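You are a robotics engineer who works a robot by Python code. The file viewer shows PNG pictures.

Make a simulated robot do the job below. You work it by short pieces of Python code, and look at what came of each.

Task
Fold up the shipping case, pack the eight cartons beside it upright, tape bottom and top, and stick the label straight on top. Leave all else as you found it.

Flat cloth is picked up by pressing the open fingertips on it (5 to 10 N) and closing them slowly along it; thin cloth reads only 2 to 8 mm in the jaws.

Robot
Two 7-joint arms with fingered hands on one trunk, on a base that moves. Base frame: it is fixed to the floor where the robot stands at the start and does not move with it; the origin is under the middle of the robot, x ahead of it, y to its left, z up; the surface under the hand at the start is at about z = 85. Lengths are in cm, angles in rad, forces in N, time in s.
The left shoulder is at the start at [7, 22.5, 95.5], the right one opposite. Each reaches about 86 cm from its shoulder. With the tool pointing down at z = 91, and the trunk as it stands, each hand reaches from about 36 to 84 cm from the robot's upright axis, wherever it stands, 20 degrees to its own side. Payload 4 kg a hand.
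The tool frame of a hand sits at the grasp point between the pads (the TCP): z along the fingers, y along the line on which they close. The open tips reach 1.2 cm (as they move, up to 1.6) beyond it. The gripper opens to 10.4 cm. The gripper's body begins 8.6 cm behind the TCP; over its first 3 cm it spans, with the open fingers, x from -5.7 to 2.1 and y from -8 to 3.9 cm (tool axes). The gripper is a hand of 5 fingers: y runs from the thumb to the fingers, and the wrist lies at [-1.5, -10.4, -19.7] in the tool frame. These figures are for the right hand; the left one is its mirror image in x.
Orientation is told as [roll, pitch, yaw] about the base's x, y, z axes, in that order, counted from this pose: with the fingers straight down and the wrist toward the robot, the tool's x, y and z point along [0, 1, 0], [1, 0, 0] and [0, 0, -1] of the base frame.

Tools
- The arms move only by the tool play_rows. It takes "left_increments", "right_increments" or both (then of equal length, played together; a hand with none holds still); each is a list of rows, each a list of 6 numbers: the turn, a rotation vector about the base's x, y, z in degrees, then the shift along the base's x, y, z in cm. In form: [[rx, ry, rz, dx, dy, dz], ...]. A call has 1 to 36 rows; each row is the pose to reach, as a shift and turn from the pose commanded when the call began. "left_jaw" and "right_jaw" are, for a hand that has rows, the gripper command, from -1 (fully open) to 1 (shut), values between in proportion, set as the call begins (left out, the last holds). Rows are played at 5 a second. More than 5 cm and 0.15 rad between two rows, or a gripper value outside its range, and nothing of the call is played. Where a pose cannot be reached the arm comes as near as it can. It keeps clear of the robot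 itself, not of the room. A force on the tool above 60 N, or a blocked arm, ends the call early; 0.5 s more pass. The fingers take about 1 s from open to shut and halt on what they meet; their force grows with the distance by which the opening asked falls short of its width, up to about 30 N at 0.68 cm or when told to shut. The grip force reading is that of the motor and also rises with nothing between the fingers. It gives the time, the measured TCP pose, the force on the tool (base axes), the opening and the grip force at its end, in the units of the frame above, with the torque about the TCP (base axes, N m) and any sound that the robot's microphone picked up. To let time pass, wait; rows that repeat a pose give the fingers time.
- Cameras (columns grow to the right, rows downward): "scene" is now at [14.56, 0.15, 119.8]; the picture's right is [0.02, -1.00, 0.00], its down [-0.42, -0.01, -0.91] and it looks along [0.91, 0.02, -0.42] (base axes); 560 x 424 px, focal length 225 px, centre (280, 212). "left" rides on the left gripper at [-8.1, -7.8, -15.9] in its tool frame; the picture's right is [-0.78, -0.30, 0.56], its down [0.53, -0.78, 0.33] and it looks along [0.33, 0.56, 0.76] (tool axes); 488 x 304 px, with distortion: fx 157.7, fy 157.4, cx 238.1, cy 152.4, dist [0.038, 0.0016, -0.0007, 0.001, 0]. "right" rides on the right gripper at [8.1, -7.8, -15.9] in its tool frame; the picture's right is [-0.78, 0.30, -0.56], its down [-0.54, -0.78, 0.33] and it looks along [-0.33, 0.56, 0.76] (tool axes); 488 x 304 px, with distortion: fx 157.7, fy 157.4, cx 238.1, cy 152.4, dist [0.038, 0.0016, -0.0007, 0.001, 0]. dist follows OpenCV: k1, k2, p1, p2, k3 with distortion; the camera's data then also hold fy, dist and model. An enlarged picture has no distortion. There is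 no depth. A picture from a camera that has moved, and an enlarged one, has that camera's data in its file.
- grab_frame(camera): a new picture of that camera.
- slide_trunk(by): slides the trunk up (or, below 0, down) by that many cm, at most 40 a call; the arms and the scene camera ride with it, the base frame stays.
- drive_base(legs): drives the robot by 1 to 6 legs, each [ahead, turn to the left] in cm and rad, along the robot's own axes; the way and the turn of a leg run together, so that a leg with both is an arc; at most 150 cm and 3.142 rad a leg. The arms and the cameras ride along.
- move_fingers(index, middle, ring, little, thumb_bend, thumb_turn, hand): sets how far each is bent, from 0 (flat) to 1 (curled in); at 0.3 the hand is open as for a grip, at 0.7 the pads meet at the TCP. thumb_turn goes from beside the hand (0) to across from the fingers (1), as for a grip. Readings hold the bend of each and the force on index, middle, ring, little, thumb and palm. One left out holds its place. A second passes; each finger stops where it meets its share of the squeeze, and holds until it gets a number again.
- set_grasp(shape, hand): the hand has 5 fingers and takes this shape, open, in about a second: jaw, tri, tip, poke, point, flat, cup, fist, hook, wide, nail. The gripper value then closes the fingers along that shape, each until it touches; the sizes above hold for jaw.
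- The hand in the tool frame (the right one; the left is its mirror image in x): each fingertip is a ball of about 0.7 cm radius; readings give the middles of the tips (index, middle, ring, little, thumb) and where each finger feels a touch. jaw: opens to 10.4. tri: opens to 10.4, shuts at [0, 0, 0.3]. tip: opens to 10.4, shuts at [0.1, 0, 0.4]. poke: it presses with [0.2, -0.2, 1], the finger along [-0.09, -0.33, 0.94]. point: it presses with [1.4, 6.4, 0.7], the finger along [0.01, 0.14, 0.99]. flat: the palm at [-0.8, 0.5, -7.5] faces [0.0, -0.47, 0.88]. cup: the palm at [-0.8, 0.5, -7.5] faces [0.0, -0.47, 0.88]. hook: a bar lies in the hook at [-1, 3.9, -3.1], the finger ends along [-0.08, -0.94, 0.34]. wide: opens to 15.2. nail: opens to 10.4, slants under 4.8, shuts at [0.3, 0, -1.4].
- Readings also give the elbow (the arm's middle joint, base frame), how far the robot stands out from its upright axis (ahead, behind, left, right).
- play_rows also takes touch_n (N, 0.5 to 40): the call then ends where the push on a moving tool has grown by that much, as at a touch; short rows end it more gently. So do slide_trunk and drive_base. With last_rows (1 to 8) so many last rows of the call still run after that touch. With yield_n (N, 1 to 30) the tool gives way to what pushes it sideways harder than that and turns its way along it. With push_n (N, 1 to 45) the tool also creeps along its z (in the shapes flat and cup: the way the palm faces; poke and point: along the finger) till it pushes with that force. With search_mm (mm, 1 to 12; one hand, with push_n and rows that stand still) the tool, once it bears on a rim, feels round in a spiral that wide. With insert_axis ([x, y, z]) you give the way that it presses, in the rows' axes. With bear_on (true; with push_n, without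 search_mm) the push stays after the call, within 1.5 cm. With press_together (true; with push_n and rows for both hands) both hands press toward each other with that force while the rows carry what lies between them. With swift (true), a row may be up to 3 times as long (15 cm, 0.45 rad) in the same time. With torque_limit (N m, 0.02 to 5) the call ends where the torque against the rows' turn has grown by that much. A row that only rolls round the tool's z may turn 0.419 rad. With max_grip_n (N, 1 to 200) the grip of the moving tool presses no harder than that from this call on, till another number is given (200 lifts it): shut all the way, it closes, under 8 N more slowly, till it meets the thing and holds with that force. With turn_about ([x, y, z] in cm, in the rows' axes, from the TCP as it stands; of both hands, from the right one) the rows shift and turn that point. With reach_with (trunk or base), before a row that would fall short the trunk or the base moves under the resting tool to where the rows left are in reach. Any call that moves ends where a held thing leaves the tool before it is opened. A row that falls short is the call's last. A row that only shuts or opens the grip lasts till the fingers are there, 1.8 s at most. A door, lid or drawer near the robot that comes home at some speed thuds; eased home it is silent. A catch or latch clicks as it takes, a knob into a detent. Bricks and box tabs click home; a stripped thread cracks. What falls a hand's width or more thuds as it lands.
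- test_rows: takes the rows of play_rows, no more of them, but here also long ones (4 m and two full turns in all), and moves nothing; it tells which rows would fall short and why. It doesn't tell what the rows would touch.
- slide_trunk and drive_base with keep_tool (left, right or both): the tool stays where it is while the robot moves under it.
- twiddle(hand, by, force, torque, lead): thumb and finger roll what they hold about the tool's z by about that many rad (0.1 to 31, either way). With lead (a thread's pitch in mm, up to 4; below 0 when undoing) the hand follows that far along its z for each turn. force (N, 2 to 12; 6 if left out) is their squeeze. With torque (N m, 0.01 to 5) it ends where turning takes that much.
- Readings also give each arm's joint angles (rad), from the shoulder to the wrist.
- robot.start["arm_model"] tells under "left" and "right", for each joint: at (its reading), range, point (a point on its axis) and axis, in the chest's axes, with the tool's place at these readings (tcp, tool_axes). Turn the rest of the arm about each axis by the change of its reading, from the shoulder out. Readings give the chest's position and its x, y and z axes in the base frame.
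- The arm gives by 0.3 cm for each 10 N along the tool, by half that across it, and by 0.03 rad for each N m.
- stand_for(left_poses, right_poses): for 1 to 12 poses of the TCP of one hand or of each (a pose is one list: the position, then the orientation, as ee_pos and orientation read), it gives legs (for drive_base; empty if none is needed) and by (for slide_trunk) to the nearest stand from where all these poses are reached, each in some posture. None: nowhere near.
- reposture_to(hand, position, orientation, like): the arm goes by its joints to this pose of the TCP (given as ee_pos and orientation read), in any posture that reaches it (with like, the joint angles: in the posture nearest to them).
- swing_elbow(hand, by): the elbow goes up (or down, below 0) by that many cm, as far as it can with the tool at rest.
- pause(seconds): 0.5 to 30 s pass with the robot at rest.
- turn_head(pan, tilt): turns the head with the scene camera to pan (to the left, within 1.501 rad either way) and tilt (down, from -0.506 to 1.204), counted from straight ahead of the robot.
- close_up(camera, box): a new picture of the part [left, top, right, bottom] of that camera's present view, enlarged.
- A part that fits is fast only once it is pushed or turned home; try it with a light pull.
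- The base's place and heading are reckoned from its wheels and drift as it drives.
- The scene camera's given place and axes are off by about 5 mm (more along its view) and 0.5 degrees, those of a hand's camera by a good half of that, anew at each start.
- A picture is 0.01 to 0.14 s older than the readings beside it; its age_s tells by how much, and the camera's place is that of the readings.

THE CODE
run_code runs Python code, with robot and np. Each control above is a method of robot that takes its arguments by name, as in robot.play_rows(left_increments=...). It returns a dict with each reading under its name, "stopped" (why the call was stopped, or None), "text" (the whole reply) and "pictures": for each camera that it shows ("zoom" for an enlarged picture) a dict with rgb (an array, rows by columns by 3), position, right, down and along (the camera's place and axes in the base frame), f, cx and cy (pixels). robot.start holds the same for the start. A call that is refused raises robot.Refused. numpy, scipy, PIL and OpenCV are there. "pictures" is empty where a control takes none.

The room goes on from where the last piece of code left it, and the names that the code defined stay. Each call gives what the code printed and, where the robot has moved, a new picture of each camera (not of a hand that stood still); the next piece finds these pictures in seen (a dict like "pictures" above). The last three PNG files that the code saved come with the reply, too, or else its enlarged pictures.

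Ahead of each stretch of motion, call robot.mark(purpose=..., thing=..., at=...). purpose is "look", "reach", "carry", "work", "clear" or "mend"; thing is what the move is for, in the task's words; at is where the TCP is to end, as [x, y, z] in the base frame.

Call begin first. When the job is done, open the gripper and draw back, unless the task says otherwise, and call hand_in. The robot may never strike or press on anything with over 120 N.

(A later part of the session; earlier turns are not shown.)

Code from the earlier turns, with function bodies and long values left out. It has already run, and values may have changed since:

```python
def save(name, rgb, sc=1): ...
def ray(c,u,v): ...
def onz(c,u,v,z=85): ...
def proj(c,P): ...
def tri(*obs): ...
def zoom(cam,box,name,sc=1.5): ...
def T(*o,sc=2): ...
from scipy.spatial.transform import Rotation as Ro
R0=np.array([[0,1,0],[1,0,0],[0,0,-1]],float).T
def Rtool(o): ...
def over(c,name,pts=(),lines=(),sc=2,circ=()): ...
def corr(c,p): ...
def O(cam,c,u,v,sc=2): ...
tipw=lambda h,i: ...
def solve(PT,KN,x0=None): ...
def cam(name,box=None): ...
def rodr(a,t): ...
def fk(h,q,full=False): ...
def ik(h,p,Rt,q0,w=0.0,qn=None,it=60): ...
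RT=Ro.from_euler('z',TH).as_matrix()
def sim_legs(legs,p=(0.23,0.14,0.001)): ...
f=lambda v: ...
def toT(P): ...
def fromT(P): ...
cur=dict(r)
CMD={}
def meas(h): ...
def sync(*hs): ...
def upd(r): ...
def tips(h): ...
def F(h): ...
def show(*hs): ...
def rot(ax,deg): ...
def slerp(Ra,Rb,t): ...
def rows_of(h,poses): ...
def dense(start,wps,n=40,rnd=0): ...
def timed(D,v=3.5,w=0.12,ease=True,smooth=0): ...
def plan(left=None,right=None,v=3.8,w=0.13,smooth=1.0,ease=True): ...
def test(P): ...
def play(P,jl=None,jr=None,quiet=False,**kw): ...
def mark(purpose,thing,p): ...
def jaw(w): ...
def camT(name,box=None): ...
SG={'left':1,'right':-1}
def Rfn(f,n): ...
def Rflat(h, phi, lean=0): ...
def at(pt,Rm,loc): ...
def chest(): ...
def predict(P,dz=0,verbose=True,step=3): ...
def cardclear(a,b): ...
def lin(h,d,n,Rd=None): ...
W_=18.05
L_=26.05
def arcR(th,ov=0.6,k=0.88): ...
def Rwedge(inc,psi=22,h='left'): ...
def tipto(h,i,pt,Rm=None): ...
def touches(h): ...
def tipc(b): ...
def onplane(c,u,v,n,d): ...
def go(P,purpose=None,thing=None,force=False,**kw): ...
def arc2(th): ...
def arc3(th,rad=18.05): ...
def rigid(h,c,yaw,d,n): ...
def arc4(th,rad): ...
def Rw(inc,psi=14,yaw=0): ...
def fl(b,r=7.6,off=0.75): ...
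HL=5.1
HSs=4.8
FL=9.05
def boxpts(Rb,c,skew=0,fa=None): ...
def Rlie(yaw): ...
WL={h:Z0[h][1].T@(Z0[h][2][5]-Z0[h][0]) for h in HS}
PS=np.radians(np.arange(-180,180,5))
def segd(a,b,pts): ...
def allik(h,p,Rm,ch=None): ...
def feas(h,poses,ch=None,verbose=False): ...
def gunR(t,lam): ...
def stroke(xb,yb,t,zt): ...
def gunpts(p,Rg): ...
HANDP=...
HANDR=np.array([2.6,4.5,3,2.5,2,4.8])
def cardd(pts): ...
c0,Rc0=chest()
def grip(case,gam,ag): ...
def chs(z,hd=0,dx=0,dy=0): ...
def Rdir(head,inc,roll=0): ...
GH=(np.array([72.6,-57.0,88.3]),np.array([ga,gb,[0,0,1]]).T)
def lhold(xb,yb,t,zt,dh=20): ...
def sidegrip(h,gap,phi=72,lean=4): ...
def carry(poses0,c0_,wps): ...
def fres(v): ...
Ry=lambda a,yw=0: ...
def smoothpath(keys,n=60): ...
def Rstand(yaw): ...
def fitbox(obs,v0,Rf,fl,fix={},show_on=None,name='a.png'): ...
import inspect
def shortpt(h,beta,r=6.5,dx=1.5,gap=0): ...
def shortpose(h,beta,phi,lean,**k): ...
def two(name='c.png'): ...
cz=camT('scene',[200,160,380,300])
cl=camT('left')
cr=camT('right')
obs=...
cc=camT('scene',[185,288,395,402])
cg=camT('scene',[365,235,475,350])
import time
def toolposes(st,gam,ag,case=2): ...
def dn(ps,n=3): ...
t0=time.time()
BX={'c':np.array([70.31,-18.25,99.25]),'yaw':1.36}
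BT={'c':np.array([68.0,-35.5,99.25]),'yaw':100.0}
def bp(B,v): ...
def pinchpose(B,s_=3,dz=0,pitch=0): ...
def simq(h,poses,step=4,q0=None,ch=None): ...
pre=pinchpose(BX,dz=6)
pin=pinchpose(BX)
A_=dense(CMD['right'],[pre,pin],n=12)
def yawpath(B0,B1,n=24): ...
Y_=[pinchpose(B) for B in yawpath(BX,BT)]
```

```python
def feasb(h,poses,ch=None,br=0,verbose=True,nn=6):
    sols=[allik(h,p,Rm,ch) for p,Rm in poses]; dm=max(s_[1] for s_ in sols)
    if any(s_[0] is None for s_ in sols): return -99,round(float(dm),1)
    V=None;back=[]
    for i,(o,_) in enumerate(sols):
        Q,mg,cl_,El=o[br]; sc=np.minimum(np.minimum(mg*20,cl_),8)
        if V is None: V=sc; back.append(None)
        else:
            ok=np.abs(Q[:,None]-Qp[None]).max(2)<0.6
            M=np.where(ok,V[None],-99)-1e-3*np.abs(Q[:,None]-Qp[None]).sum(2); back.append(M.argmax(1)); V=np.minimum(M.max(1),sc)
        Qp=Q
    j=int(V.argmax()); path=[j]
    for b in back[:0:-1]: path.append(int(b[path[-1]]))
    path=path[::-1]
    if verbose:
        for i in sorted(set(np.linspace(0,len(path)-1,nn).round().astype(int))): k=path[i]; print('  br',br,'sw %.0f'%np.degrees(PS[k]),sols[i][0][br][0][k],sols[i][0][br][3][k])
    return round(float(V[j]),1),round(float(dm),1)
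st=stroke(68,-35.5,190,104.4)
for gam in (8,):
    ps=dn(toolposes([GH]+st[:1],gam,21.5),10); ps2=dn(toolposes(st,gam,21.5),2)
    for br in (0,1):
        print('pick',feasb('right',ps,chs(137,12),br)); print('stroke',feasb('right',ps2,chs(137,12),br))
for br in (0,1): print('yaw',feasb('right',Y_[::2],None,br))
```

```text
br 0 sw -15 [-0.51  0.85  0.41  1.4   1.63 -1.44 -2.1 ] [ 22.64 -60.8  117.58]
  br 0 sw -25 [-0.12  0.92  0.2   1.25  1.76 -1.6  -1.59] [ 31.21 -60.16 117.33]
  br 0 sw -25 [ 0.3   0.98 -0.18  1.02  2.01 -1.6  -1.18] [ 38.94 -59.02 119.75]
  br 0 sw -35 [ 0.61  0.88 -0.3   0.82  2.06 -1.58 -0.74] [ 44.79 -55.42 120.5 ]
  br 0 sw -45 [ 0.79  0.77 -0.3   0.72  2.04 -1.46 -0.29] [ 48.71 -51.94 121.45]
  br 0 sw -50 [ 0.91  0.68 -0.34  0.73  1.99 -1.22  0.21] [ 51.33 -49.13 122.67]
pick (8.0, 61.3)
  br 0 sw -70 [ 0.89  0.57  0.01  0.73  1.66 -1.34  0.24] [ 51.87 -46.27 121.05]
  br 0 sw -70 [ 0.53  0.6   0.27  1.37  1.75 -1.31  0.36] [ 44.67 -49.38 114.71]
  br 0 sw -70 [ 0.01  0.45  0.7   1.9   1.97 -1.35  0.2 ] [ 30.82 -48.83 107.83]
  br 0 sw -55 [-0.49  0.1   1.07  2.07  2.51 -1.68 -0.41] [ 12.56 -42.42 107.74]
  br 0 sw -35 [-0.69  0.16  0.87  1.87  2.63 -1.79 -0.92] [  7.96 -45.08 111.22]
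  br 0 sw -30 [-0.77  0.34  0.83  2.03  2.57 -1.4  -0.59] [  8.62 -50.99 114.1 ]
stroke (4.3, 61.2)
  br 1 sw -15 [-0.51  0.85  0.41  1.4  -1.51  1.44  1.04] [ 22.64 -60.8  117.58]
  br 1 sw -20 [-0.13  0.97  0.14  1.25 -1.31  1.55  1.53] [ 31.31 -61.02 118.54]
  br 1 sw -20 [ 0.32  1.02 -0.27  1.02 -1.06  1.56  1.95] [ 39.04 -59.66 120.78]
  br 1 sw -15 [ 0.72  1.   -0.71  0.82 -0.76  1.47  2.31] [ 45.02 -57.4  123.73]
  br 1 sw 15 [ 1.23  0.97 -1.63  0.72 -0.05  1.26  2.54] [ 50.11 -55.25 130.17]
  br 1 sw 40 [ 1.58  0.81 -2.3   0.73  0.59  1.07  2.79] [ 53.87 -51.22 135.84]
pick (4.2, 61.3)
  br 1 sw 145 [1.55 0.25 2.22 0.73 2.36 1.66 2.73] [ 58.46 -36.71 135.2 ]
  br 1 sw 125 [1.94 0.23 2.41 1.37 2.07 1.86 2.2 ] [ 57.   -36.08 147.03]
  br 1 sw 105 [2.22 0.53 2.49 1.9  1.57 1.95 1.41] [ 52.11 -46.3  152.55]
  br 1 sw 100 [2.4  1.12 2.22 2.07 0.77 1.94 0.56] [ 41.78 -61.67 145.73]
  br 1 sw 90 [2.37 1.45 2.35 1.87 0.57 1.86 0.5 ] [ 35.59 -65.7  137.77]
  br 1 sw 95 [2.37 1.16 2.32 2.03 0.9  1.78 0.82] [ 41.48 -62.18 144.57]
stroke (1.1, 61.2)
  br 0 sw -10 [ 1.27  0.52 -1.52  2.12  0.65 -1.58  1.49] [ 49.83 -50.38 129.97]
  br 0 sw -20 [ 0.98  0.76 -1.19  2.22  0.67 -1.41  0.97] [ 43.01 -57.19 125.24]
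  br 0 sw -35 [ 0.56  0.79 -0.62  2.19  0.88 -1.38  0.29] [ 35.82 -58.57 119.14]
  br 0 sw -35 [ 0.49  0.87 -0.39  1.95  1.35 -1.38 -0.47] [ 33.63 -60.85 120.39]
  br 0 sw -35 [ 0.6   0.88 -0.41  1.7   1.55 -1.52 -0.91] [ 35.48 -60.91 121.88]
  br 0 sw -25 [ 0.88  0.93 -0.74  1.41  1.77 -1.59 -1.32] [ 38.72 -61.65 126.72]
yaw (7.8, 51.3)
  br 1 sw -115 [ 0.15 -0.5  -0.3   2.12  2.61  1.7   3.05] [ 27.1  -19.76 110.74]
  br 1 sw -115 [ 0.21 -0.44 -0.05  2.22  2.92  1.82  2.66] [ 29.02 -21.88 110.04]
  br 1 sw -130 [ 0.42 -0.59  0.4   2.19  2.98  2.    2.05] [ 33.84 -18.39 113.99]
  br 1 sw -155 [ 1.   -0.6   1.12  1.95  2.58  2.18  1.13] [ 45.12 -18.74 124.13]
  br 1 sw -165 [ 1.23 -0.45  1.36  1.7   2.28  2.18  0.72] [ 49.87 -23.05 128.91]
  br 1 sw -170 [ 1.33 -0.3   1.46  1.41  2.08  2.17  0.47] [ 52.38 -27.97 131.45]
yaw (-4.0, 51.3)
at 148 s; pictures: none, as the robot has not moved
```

```python
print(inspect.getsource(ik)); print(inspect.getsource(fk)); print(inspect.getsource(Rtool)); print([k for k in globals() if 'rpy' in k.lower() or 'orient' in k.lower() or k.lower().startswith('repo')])
def pinchpose(B,s_=1,dz=0,pitch=0):
    return (bp(B,[s_,W_/2+0.15,HL+FL-2.0+dz]),rot('z',B['yaw'])@rot('y',-pitch)@R0)
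pre=pinchpose(BX,dz=7)
o,d=allik('right',*pre)
for k in range(len(PS)):
    if -60<=np.degrees(PS[k])<=0: print(np.degrees(PS[k]).round(),o[0][0][k],o[0][2][k].round(1),o[0][3][k])
```

```text
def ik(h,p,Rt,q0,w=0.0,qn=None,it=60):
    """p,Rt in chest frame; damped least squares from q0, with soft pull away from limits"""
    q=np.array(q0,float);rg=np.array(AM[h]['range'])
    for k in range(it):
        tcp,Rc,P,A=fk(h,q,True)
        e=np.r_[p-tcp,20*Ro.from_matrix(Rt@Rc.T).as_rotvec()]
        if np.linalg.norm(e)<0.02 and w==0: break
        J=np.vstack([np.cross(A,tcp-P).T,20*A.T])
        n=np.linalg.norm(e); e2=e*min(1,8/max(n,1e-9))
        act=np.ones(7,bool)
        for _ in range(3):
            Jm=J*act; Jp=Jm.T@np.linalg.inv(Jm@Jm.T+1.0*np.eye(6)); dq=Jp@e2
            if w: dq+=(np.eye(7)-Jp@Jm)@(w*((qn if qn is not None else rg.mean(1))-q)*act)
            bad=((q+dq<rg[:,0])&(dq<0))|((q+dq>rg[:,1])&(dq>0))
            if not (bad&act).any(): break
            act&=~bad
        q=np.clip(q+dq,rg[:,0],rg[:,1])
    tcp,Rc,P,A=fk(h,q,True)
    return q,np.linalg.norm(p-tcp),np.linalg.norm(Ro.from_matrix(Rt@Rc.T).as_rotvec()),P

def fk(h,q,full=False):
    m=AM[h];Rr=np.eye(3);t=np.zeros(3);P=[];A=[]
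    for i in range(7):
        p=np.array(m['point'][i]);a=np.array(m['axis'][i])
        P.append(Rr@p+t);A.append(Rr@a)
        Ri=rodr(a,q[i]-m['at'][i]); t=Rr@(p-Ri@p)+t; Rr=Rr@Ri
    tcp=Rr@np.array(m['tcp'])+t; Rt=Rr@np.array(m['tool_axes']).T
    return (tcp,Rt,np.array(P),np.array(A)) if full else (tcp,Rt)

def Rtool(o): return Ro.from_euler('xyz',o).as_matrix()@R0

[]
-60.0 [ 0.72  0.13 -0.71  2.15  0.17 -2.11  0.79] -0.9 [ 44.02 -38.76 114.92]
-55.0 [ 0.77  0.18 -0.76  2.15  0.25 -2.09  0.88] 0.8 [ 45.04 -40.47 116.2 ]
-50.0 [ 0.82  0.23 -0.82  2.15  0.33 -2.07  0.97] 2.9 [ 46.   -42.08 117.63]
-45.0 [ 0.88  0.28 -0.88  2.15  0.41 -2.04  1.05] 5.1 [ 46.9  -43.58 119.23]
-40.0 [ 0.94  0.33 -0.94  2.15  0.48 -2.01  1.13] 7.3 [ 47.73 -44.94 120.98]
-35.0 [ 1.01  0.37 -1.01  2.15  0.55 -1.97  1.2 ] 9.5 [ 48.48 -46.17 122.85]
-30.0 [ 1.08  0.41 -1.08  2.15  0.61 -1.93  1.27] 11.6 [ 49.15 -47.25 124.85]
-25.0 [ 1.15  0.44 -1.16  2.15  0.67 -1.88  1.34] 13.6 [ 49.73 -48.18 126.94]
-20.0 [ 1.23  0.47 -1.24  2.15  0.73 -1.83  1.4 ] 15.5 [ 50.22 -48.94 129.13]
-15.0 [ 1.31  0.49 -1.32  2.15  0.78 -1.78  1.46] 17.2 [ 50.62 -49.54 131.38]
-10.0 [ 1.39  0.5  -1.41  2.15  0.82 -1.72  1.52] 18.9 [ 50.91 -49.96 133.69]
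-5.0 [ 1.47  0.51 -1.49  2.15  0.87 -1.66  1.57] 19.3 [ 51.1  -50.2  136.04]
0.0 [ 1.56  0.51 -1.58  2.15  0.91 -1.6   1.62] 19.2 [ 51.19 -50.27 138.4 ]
at 148 s; pictures: none, as the robot has not moved
```

```python
def ori(Rm): return [float(x) for x in Ro.from_matrix(RT@Rm@R0.T).as_euler('xyz')]
print(ori(meas('right')[1]),cur['right_orientation'])
pre=pinchpose(BX,dz=6.5,pitch=14)
o,d=allik('right',*pre); k=int(np.argmin(np.abs(np.degrees(PS)+30))); qt=o[0][0][k]; print(qt,o[0][3][k])
def sweep(h,qt,n=10):
    c,Rc=chest(); q0=np.array(cur[h+'_joint angles'])
    for u in np.linspace(0,1,n+1):
        tcp,Rt,P_,A=fk(h,q0+(qt-q0)*u,True); p=Rc@tcp+c; Rm=Rc@Rt
        print('%.1f'%u,'tcp',p,'fing',p+Rm@[0,7,0],'thumb',p+Rm@[0,-7,0],'cam',p+Rm@[-SG[h]*8.1,-7.8,-15.9],'el',Rc@P_[3]+c)
sweep('right',qt); p,Rm=meas('left'); print('left wrist',p+Rm@WL['left'],'cam',p+Rm@[-8.1,-7.8,-15.9])
```

```text
[1.2920000000000003, 1.2470000000000003, -0.14699999999999946] [1.292, 1.247, -0.147]
[ 0.99  0.43 -1.17  2.28  0.27 -1.9   1.28] [ 47.52 -47.9  122.41]
0.0 tcp [ 67.7  -24.05 125.93] fing [ 69.85 -24.7  119.3 ] thumb [ 65.56 -23.41 132.56] cam [ 72.56 -39.17 137.2 ] el [ 40.14 -55.89 120.02]
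0.1 tcp [ 67.45 -18.18 133.24] fing [ 68.83 -16.27 126.65] thumb [ 66.08 -20.09 139.84] cam [ 72.11 -36.68 137.15] el [ 40.97 -55.12 120.08]
0.2 tcp [ 67.05 -15.17 140.25] fing [ 67.1  -10.86 134.73] thumb [ 67.01 -19.48 145.77] cam [ 71.12 -33.67 135.74] el [ 41.78 -54.34 120.18]
0.3 tcp [ 67.51 -14.43 145.51] fing [ 66.08  -8.46 142.16] thumb [ 68.94 -20.41 148.86] cam [ 69.21 -29.8  133.67] el [ 42.57 -53.55 120.33]
0.4 tcp [ 69.08 -14.83 148.01] fing [ 66.67  -8.27 147.57] thumb [ 71.48 -21.39 148.44] cam [ 66.13 -25.3  131.85] el [ 43.35 -52.75 120.51]
0.5 tcp [ 71.23 -15.26 147.29] fing [ 68.93  -9.16 149.85] thumb [ 73.52 -21.36 144.73] cam [ 62.14 -20.79 130.98] el [ 44.1  -51.95 120.74]
0.6 tcp [ 72.92 -15.13 143.58] fing [ 72.01 -10.15 148.41] thumb [ 73.83 -20.11 138.74] cam [ 57.94 -16.88 131.25] el [ 44.83 -51.14 121.  ]
0.7 tcp [ 73.08 -14.56 137.6 ] fing [ 74.48 -10.86 143.37] thumb [ 71.69 -18.25 131.82] cam [ 54.38 -13.86 132.23] el [ 45.54 -50.33 121.3 ]
0.8 tcp [ 71.07 -14.2  130.46] fing [ 74.96 -11.7  135.71] thumb [ 67.17 -16.71 125.22] cam [ 51.93 -11.69 133.07] el [ 46.23 -49.52 121.64]
0.9 tcp [ 66.85 -14.95 123.47] fing [ 72.68 -13.56 127.09] thumb [ 61.03 -16.35 119.86] cam [ 50.49 -10.25 132.93] el [ 46.89 -48.71 122.01]
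1.0 tcp [ 61.11 -17.47 117.92] fing [ 67.9  -17.31 119.61] thumb [ 54.32 -17.63 116.22] cam [ 49.51  -9.64 131.45] el [ 47.52 -47.9  122.42]
left wrist [ 62.75   6.9  137.45] cam [ 72.79   3.33 137.54]
at 148 s; pictures: none, as the robot has not moved
```

```python
pre=pinchpose(BX,s_=0,dz=5.5,pitch=6)
o,d=allik('right',*pre); k=int(np.argmin(np.abs(np.degrees(PS)+15))); qt=o[0][0][k]; print(qt,o[0][3][k])
mark('reach','long flap of the shipping case',pre[0])
upd(robot.set_grasp(shape='jaw',hand='right'))
r=upd(robot.reposture_to(hand='right',position=[float(x) for x in fromT(pre[0])],orientation=ori(pre[1]),like=[float(x) for x in qt]))
CMD['right']=pre; show(); print(r['text'][:600])
cz=camT('scene',[200,160,380,300]); over(cz,'b.png')
```

```text
[ 1.25  0.53 -1.36  2.22  0.6  -1.76  1.48] [ 49.55 -50.79 129.74]
l p [ 67.88 -11.8  126.19] err [-0.02 -0.05 -0.04] 0.1deg F [-0.52 -0.12  0.3 ] w 0.01 ff [0.0, 0.0, 0.0, 0.0, 0.1, 0.1] el [ 43.55  28.49 125.48] q [1.004, 0.667, -0.853, 1.833, 1.524, -1.169, 2.344]
r p [ 61.07 -18.4  117.  ] err [-0.07  0.07  0.1 ] 0.3deg F [-0.27  0.24 -0.2 ] w 9.69 ff [0.0, 0.0, 0.0, 0.0, 0.1, 0.0] el [ 49.44 -50.84 129.51] q [1.225, 0.532, -1.351, 2.227, 0.588, -1.761, 1.473]
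time: 153.6
left_ee_pos: [68.88, -1.4, 126.19]
left_orientation: [-1.286, 1.246, 0.452]
left_contact_force: [-0.5, -0.2, 0.3]
left_torque: [0.0, -0.03, -0.03]
left_width: 0.01
left_grip_force: 0.1
left_shape: flat
left_bend: [0.0, 0.0, 0.0, 0.0, 0.7, 0.0]
left_finger forces: [0.0, 0.0, 0.0, 0.0, 0.1, 0.1]
left_fingertips: [[-1.14, 9.52, -2.51], [1.06, 10.72, -1.89], [3.32, 9.85, -2.42], [5.51, 7.47, -3.59], [-4.15, 5.68, -4.69]]
left_joint angles: [1.004, 0.667, -0.853, 1.833, 1.524, -1.169, 2.344]
left_elbow: [38.74, 34.75, 125.48]
right_ee_pos: [63.15, -8.95, 117.0]
right_orientation: [0.004
at 154 s; pictures: scene, right, b.png
```

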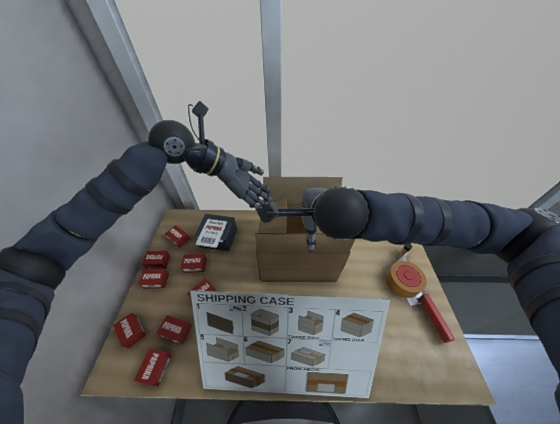

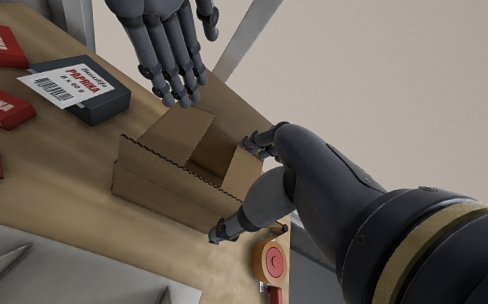

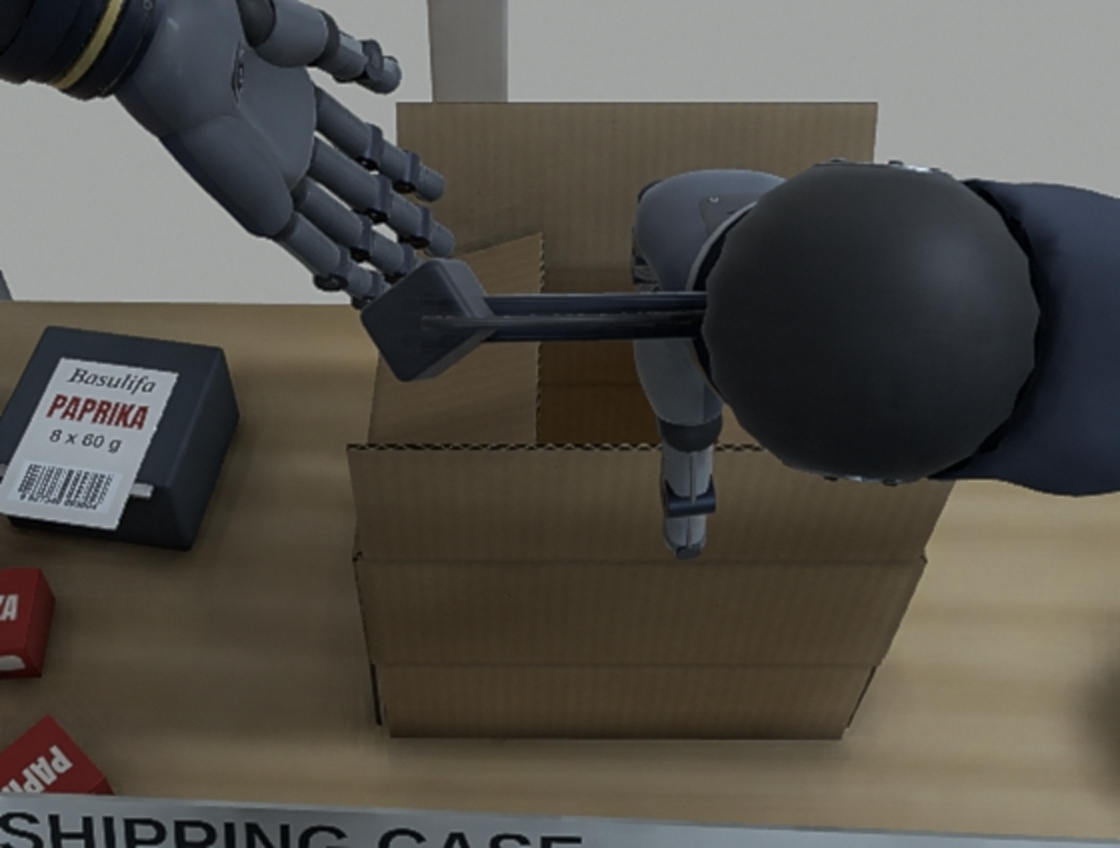

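```python
FT=np.array(cur['left_fingertips']); FLAT={'left':FT.copy(),'right':FT*[-1,1,1]}
def lpress(B,dz=0,inc=52,roll=19,lat=-4.0,r_=0.5,dh=0):
    hd=B['yaw']+180+dh
    Rm=rot('z',hd)@rot('x',roll)@Rdir(0,inc)
    return at(bp(B,[L_/2-r_,lat,HSs+0.3+0.7+dz]),Rm,FT[0])
p,Rm=lpress(BT); print(FT@Rm.T+p,'wrist',p+Rm@WL['left'])
def lfold(B,beta,inc,r_=7.8,s_=4,gap=0,dh=0):
    b=np.radians(beta)
    v=[s_,-(W_/2-r_*np.sin(b)+(1.0+gap)*np.cos(b)),HL+r_*np.cos(b)+(1.0+gap)*np.sin(b)]
    return at(bp(B,v),Rdir(B['yaw']+180+dh,inc),FT[1])
hov=lpress(BT,dz=11)
A_=dense(CMD['left'],[hov],n=24); print(np.degrees(Ro.from_matrix(hov[1]@CMD['left'][1].T).as_rotvec()))
q=simq('left',A_)
seq=[hov,lpress(BT),lpress(BT,dz=9),lfold(BT,-31,25,gap=2),lfold(BT,0,25),lfold(BT,45,22),lfold(BT,90,14),lfold(BT,90,14,r_=3)]
for br in (0,1): print(feasb('left',dn(seq,3),chs(137,12),br,nn=8))
```

```text
[[ 54.97 -33.74 105.05]
 [ 57.5  -34.15 104.77]
 [ 59.24 -33.25 106.3 ]
 [ 60.33 -31.33 108.93]
 [ 50.57 -31.84 107.43]] wrist [ 47.82 -23.54 128.43]
[  54.44  -82.83 -140.98]
l 3 e0.0 el [ 45.46  26.56 126.37] wr [ 64.53   4.97 138.  ] card 17.0 [ 1.07  0.6  -0.9   1.75  1.57 -1.27  1.97]
l 7 e0.0 el [ 48.16  23.4  128.06] wr [ 65.84   0.52 139.43] card 16.2 [ 1.16  0.49 -0.98  1.67  1.57 -1.4   1.55]
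l 11 e0.0 el [ 50.51  19.71 130.17] wr [ 65.1   -5.49 140.99] card 15.8 [ 1.26  0.37 -1.08  1.63  1.5  -1.5   1.19]
l 15 e0.0 el [ 52.18  15.79 132.34] wr [ 61.93 -12.09 141.96] card 16.2 [ 1.35  0.25 -1.19  1.65  1.41 -1.56  0.89]
l 19 e0.0 el [ 53.16  11.83 134.4 ] wr [ 56.53 -18.17 141.75] card 17.1 [ 1.42  0.13 -1.32  1.71  1.3  -1.58  0.64]
l 23 e0.0 el [ 53.49   7.88 136.32] wr [ 49.65 -22.72 140.08] card 18.5 [ 1.49  0.01 -1.46  1.8   1.17 -1.58  0.42]
l 24 e0.0 el [ 53.48   6.89 136.78] wr [ 47.82 -23.54 139.43] card 18.8 [ 1.5  -0.01 -1.5   1.83  1.13 -1.58  0.37]
  br 0 sw 5 [ 1.67 -0.23 -1.57  1.65  1.29 -1.4   0.25] [ 48.23   7.51 140.24]
  br 0 sw -5 [ 1.37 -0.23 -1.68  1.61  1.   -1.37  0.25] [ 47.76   7.44 130.64]
  br 0 sw 0 [ 1.58 -0.23 -1.56  1.65  1.2  -1.44  0.24] [ 48.39   7.52 137.26]
  br 0 sw -10 [ 1.25  0.41 -1.51  1.72  1.53 -0.89 -0.42] [ 41.56  27.39 127.37]
  br 0 sw -10 [ 1.31  0.26 -1.51  1.65  1.52 -0.91 -0.31] [ 44.51  23.04 128.9 ]
  br 0 sw -10 [ 1.29  0.11 -1.56  1.5   1.51 -0.8  -0.32] [ 45.92  18.38 127.81]
  br 0 sw -15 [ 1.11  0.05 -1.58  1.34  1.54 -0.61 -0.54] [ 44.37  16.   122.41]
  br 0 sw -15 [ 1.09  0.19 -1.55  1.47  1.55 -0.63 -0.57] [ 42.84  20.37 122.02]
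(3.4, 52.6)
  br 1 sw -50 [ 0.99 -0.4  -1.09  1.65 -2.56  1.98  2.97] [ 43.35   1.36 121.41]
  br 1 sw -50 [ 0.82 -0.29 -1.26  1.61 -2.68  1.76  2.96] [ 40.42   4.01 116.14]
  br 1 sw -50 [ 0.95 -0.37 -1.12  1.65 -2.58  1.95  2.97] [ 42.86   1.9  120.31]
  br 1 sw -35 [ 0.92  0.33 -1.09  1.72 -1.85  1.23  2.67] [ 38.63  24.11 118.47]
  br 1 sw -35 [ 1.01  0.18 -1.13  1.65 -1.88  1.23  2.76] [ 41.9   20.05 120.21]
  br 1 sw -35 [ 1.    0.06 -1.21  1.5  -1.91  1.1   2.75] [ 42.94  15.99 119.86]
  br 1 sw -30 [ 0.96  0.04 -1.37  1.34 -1.78  0.78  2.58] [ 42.12  15.   118.3 ]
  br 1 sw -30 [ 0.92  0.17 -1.32  1.47 -1.76  0.81  2.55] [ 40.42  19.11 117.6 ]
(0.1, 52.6)
at 154 s; pictures: none, as the robot has not moved
```

```python
pin=pinchpose(BX,s_=0,dz=0,pitch=3)
P=plan(right=[pin],v=1.8)
r=go(P,'reach','long flap of the shipping case',jr=jaw(4.0),quiet=True)
r=play({'right':[pin]},jr=1.0,max_grip_n=16)
print(tips('right'),touches('right'))
cz=camT('scene',[200,160,380,300]); over(cz,'b.png'); print({k:(np.shape(v)) for k,v in HANDP.items()} if isinstance(HANDP,dict) else HANDP, HANDR)
```

```text
r p [ 61.23 -18.41 111.38] err [ 0.09  0.05 -0.02] 0.2deg F [-0.81  1.34  0.5 ] w 0.01 ff [9.0, 1.9, 2.7, 0.4, 13.9, 0.0] el [ 48.29 -50.71 127.  ] q [1.143, 0.539, -1.426, 2.161, 0.515, -1.667, 1.484]
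[[ 61.61 -17.84 110.95]
 [ 61.66 -19.5  111.23]
 [ 61.51 -21.2  111.23]
 [ 61.51 -22.68 112.63]
 [ 60.28 -18.3  111.08]] [array([ 61.17, -17.82, 110.96]), array([ 61.05, -19.42, 111.19]), array([ 60.96, -21.08, 111.26]), array([ 60.88, -22.6 , 112.61]), array([ 60.76, -18.44, 111.03])]
{'left': (6, 3), 'right': (6, 3)} [2.6 4.5 3.  2.5 2.  4.8]
at 160 s; pictures: scene, right, b.png
```

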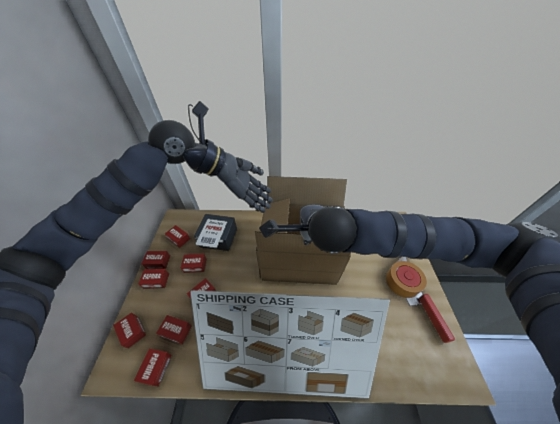

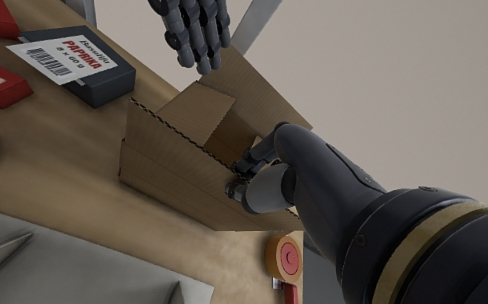

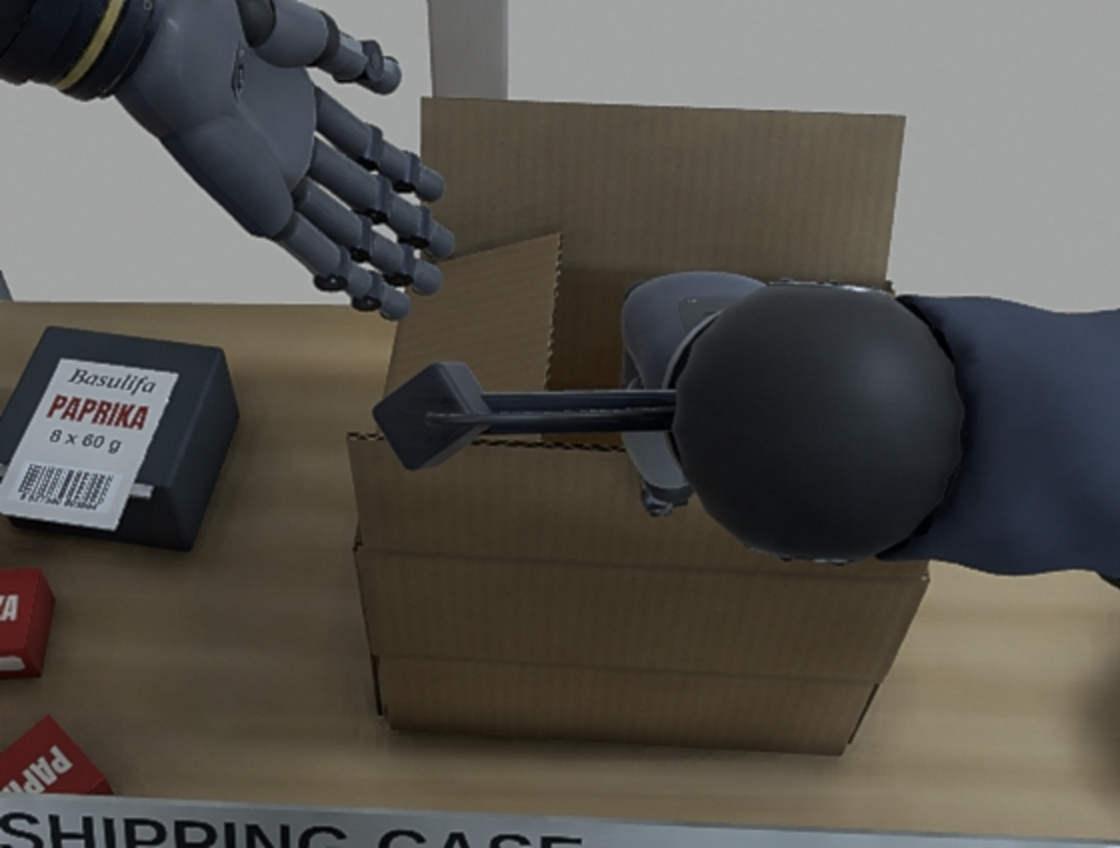

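```python
obs=[(('y+',1,1,'t'),cz,346,435),(('y+',1,1,'w'),cz,355,550),(('y+',1,-1,'w'),cz,928,578),(('y+',-1,1,'t'),cz,391,729),(('y+',-1,-1,'t'),cz,843,754),
(('y-',1,1,'ti'),cz,422,97),(('y-',1,-1,'ti'),cz,905,116),(('x+',1,-1,'t'),cz,559,233)]
v,Pn=fitbox(obs,[70.3,-18,99.3,-3,2.4,0,0,0,-31,65],Rstand,[('y+',1),('y-',1),('x+',1)],fix={2:99.3,5:0,6:0})
BX={'c':np.array([v[0],v[1],99.25]),'yaw':v[3]}
def sm(u): return u*u*(3-2*u)
N=60; p0,R0_=CMD['right']; DR=[];DL=[]
hov=lpress(BT,dz=11); pl,Rl=CMD['left']; t0_=pl+Rl@FT[1]; t1_=hov[0]+hov[1]@FT[1]
for i in range(N+1):
    u=i/N; c_=BX['c']+(BT['c']-BX['c'])*u; Rz=rot('z',(BT['yaw']-BX['yaw'])*u)
    DR.append((c_+Rz@(p0-BX['c'])+[0,0,0.25*min(1,u*10)],Rz@R0_))
    ul=u; tp=t0_+(t1_-t0_)*u**1.6+[0,0,3*np.sin(np.pi*u)]
    DL.append(at(tp,slerp(Rl,hov[1],u),FT[1]))
def handgap(a,b):
    A_=HANDP['left']@a[1].T+a[0]; B_=HANDP['right']@b[1].T+b[0]
    return (np.linalg.norm(A_[:,None]-B_[None],axis=2)-np.array(HANDR)[:,None]-np.array(HANDR)[None]).min()
print(HANDP); print([round(handgap(a,b),1) for a,b in zip(DL[::5],DR[::5])]); print([ (FT@b.T+a)[:,2].min().round(1) for a,b in DL[::5]])
P=timed({'left':DL,'right':DR},v=3.0,w=0.135); print(len(P['left']),test(P)); _=predict(P,step=6)
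```

```text
fit [ 70.17 -18.73  99.3   -1.82   2.29   0.     0.    -0.07 -32.76  66.2 ] res 1.8
{'left': array([[ -8.1,  -7.8, -15.9],
       [  1.5,  -4. , -12. ],
       [  1.5,   2. ,  -7. ],
       [  0. ,  -4. ,  -5. ],
       [  4. ,   2. ,  -5. ],
       [  1.5,  -7. , -15. ]]), 'right': array([[  8.1,  -7.8, -15.9],
       [ -1.5,  -4. , -12. ],
       [ -1.5,   2. ,  -7. ],
       [  0. ,  -4. ,  -5. ],
       [ -4. ,   2. ,  -5. ],
       [ -1.5,  -7. , -15. ]])}
[np.float64(8.7), np.float64(10.7), np.float64(11.6), np.float64(12.8), np.float64(14.4), np.float64(16.4), np.float64(16.9), np.float64(16.9), np.float64(16.7), np.float64(16.5), np.float64(16.2), np.float64(16.0), np.float64(15.7)]
[np.float64(115.9), np.float64(116.6), np.float64(117.2), np.float64(117.7), np.float64(118.1), np.float64(118.5), np.float64(118.7), np.float64(118.8), np.float64(118.4), np.float64(117.9), np.float64(117.3), np.float64(116.6), np.float64(115.8)]
24 every row is in reach
l 5 e0.0 el [ 46.41  26.22 127.89] wr [ 62.8    3.14 140.7 ] card 18.0 [ 1.13  0.59 -0.93  1.81  1.6  -1.39  1.74]
l 11 e0.0 el [ 49.68  22.02 130.52] wr [ 59.84  -4.67 142.76] card 17.2 [ 1.26  0.45 -1.07  1.85  1.51 -1.55  1.23]
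l 17 e0.0 el [ 52.46  15.44 133.32] wr [ 54.26 -14.31 142.09] card 16.9 [ 1.38  0.24 -1.27  1.88  1.33 -1.62  0.76]
l 23 e0.0 el [ 53.47   6.85 136.39] wr [ 47.82 -23.55 139.44] card 18.5 [ 1.49 -0.02 -1.49  1.83  1.12 -1.59  0.36]
r 5 e0.0 el [ 40.86 -61.78 131.2 ] wr [ 51.66 -32.65 130.8 ] card 14.1 [ 1.17  0.96 -1.41  2.24  0.74 -1.12  0.95]
r 11 e0.0 el [ 35.56 -65.77 134.7 ] wr [ 57.41 -44.03 130.8 ] card 18.4 [ 1.26  1.18 -1.46  2.01  1.45 -0.76 -0.1 ]
r 17 e0.0 el [ 37.5  -64.65 134.03] wr [ 65.62 -51.84 130.8 ] card 25.5 [ 1.25  1.11 -1.38  1.59  2.03 -1.07 -1.07]
r 23 e0.0 el [ 43.14 -60.46 133.36] wr [ 73.66 -55.22 130.8 ] card 24.5 [ 1.3   0.9  -1.36  1.13  2.12 -1.51 -1.61]
at 160 s; pictures: scene
```

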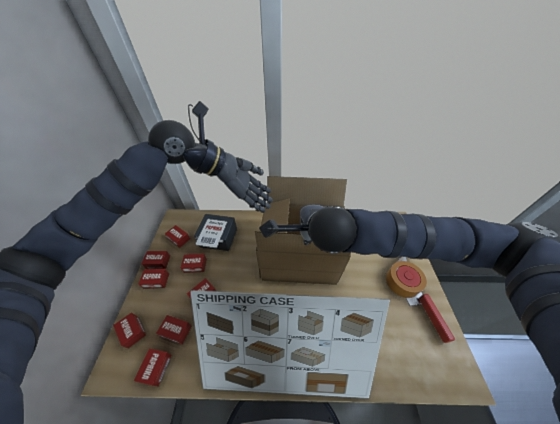

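```python
DL2=[DL[int(round(i*0.78))] for i in range(N+1)]
DL2=[]
for i in range(N+1):
    u=i/N*0.76; tp=t0_+(t1_-t0_)*u**1.6+[0,0,3*np.sin(np.pi*u)]; DL2.append(at(tp,slerp(Rl,hov[1],u),FT[1]))
P=timed({'right':DR,'left':DL2},v=3.0,w=0.11); print(len(P['left']))
r=go(P,'carry','shipping case')
cz=camT('scene',[250,160,430,300]); over(cz,'b.png')
```

```text
22
r p [ 69.61 -44.28 111.67] err [0.02 0.12 0.02] 0.3deg F [ 0.45 -0.37 -0.2 ] w 0.01 ff [11.4, 0.8, 1.0, 0.0, 13.0, 0.0] el [ 43.16 -60.49 133.02] q [1.295, 0.895, -1.346, 1.127, 2.117, -1.517, -1.607]
l p [ 53.7  -18.23 120.08] err [-0.15 -0.03 -0.03] 0.4deg F [ 0.76 -0.32  0.  ] w 0.01 ff [0.1, 0.0, 0.1, 0.0, 0.1, 0.0] el [ 52.24  15.9  133.14] q [1.379, 0.251, -1.262, 1.883, 1.335, -1.62, 0.764]
at 165 s; pictures: scene, right, left, b.png
```

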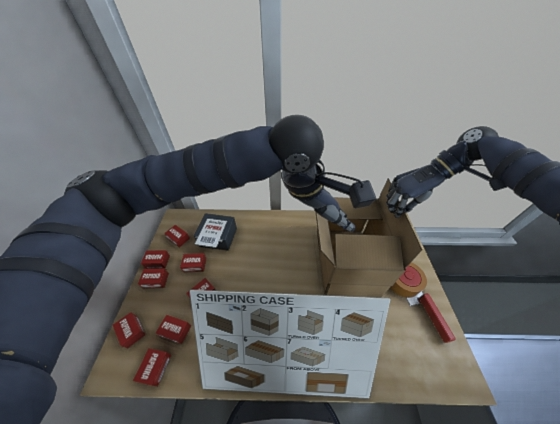

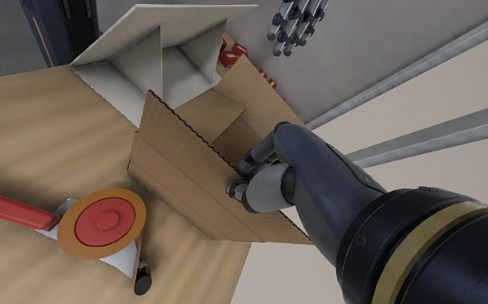

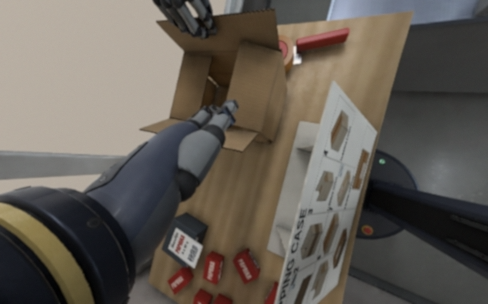

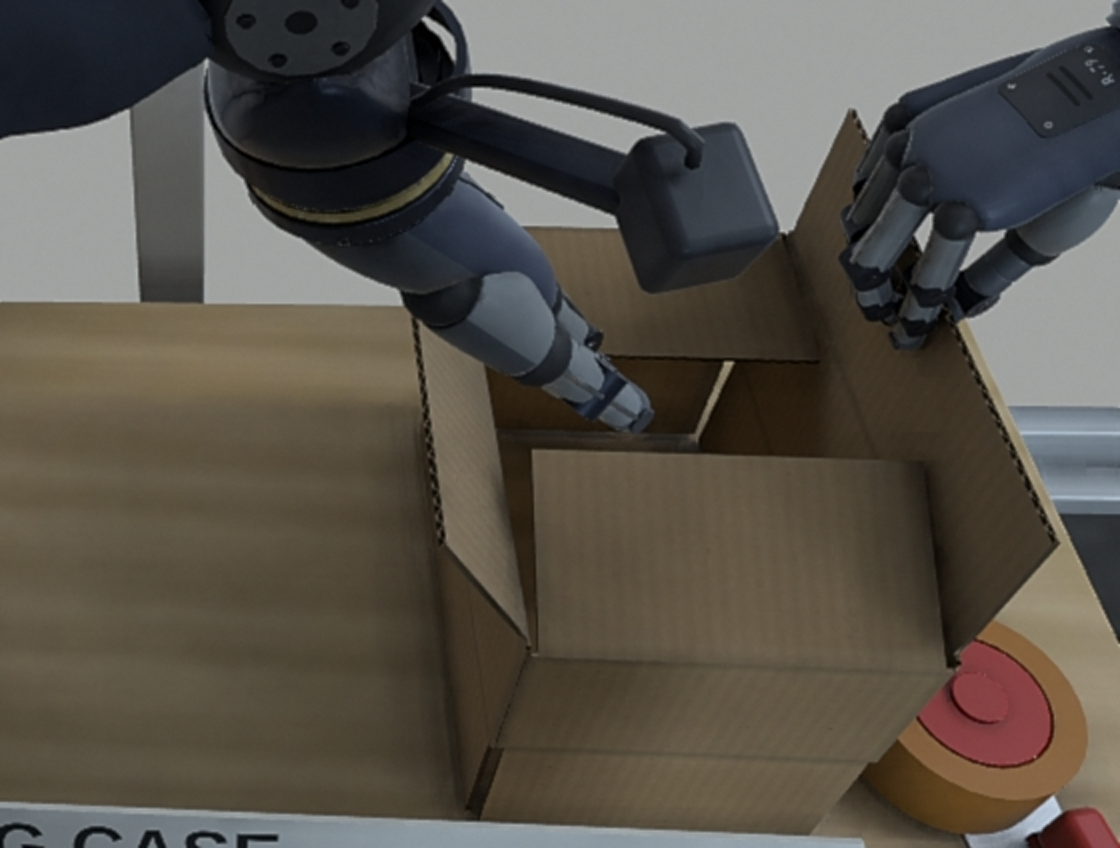

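```python
cl=camT('left'); cr=camT('right')
obs=[(('y+',1,1,'t'),cz,1059,543),(('y+',1,-1,'t'),cz,853,108),(('y-',1,1,'t'),cz,440,546),(('x+',1,-1,'t'),cz,532,450),(('x+',1,1,'t'),cz,924,463),
(('x+',1,-1,'w'),cz,530,657),(('x+',1,1,'w'),cz,950,670),(('x+',-1,-1,'w'),cz,494,749),(('x+',-1,1,'w'),cz,877,763),(('x-',1,1,'t'),cz,818,359),
(('y+',1,1,'t'),cr,298,181),(('y+',-1,1,'t'),cr,256,343),(('y+',-1,-1,'t'),cr,420,478),(('y-',1,1,'t'),cr,488,107),(('y+',1,1,'t'),cl,549,20),(('y-',1,1,'t'),cl,484,302),(('y-',1,-1,'t'),cl,278,258)]
v,Pn=fitbox(obs,[68,-35.5,99.3,100,2.4,0,0,0,-31,65,93],Rstand,[('y+',1),('y-',1),('x+',1),('x-',1)],show_on=cz)
cg=camT('right',[0,175,170,304]); over(cg,'b.png'); two(); print(cg['rgb'].shape)
```

```text
fit [ 69.58 -35.14  99.36  91.12   2.4   -0.43   0.31  -0.93 -29.76  66.54  91.01] res 2.5
(308, 488, 3)
at 165 s; pictures: a.png, b.png, c.png
```

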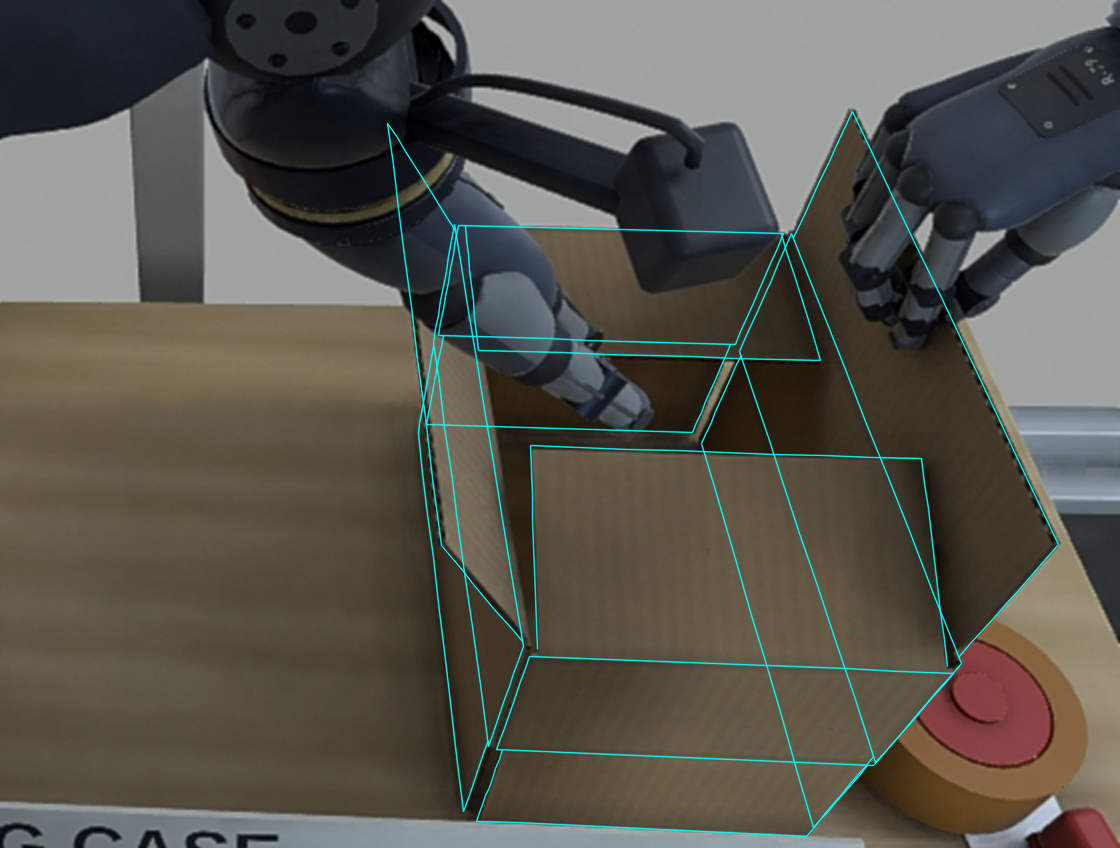

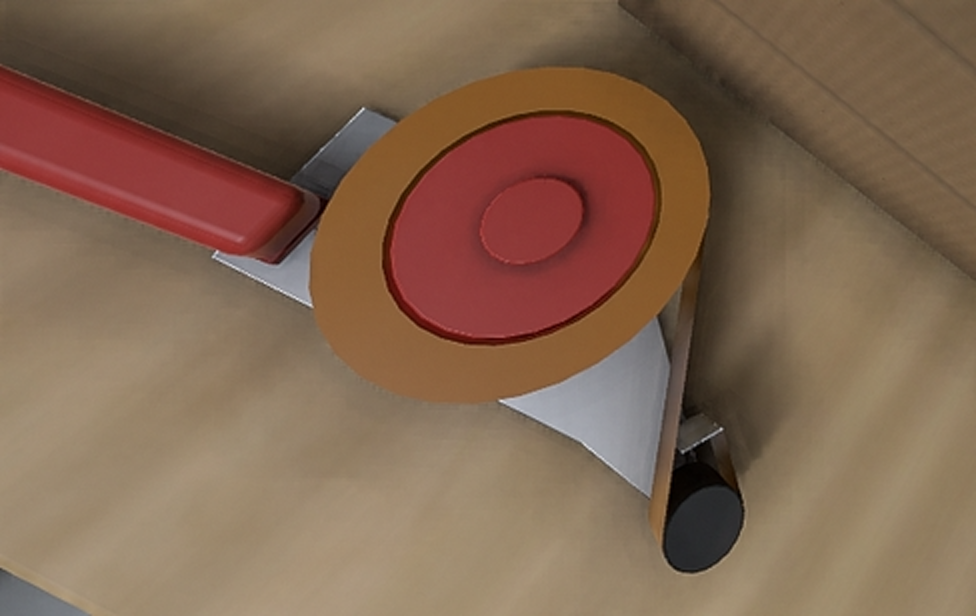

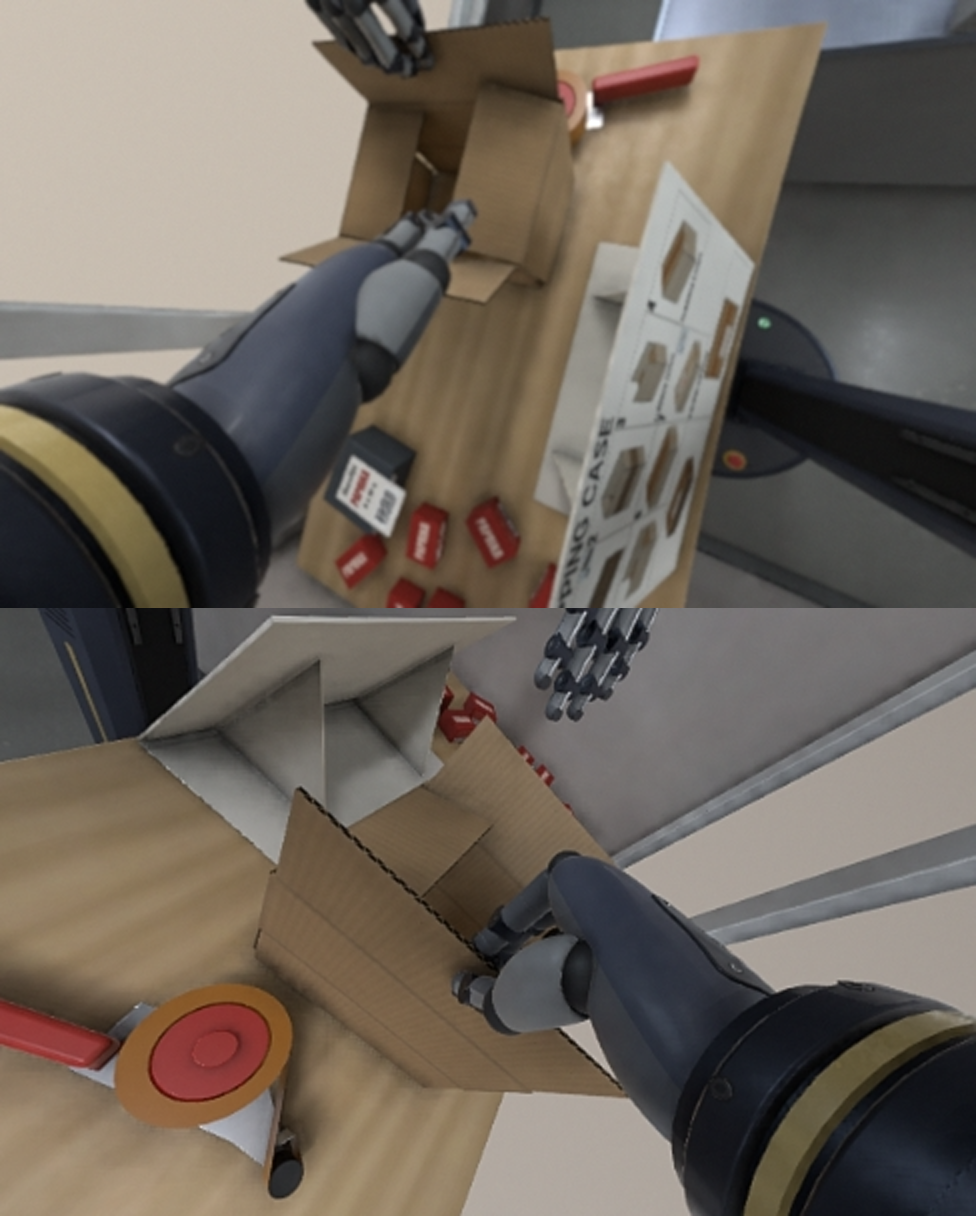

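```python
p0,R0_=CMD['right']
P={'right':[(p0+[0,-0.15*u,-0.25*max(0,u*3-2)],rot('z',10*sm(u))@R0_) for u in (0.25,0.5,0.75,1.0)]}
r=go(P,'carry','shipping case')
mark('reach','tape gun and flaps of the shipping case',CMD['right'][0])
r=upd(robot.drive_base(legs=[[0,float(np.radians(12))]],keep_tool='both')); show(); print(chest()); print(r['text'][-700:])
cs=camT('scene'); over(cs,'b.png')
```

```text
r p [ 69.57 -44.72 111.33] err [-0.02 -0.17 -0.07] 0.2deg F [ 0.95  0.26 -0.2 ] w 0.01 ff [13.5, 0.8, 1.6, 0.0, 15.6, 0.0] el [ 44.74 -58.76 132.9 ] q [1.311, 0.824, -1.349, 1.019, 2.091, -1.651, -1.772]
l p [ 53.69 -17.98 120.12] err [-0.16  0.22  0.01] 0.4deg F [-0.23 -0.17  1.1 ] w 0.01 ff [0.0, 0.0, 0.0, 0.1, 0.0, 0.0] el [ 47.96  15.47 133.47] q [1.401, -0.002, -1.3, 1.686, 1.335, -1.592, 0.621]
r p [ 69.75 -44.33 111.42] err [0.16 0.22 0.02] 0.4deg F [ 0.29 -0.75  0.9 ] w 0.01 ff [12.1, 1.5, 1.3, 0.0, 15.1, 0.0] el [ 45.57 -60.38 134.31] q [1.21, 1.199, -1.309, 1.248, 2.161, -1.574, -1.752]
(array([ 13.82, -13.91, 138.7 ]), array([[ 0.97, -0.23,  0.  ],
       [ 0.23,  0.97,  0.  ],
       [-0.  ,  0.  ,  1.  ]]))
.72, 0.68, 1.0]
right_finger forces: [12.1, 1.5, 1.3, 0.0, 15.1, 0.0]
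right_fingertips: [[0.72, 0.35, 0.37], [-0.95, 0.32, 0.23], [-2.68, 0.1, 0.05], [-4.18, 0.2, -1.3], [-0.02, -0.93, 0.3]]
right_touch: [[0.82, -0.07, 0.37], [-0.93, -0.25, 0.15], [-2.58, -0.49, -0.07], -, [0.05, -0.56, 0.33]]
right_joint angles: [1.21, 1.199, -1.309, 1.248, 2.161, -1.574, -1.752]
right_elbow: [54.18, -52.79, 134.31]
trunk travel left (down, up): [-88.2, 5.8]
robot x, y, heading: [15.84, -11.76, 0.39]
stands out: [55.2, 27.0, 30.8, 59.4]
chest position: [15.77, -11.66, 138.7]
chest axes: [[0.927, 0.3749, -0.0003], [-0.3749, 0.927, 0.0001], [0.0003, 0.0001, 1.0]]
head pan, tilt: [0.002, 0.848]
stops so far: 1
at 169 s; pictures: scene, right, b.png
```

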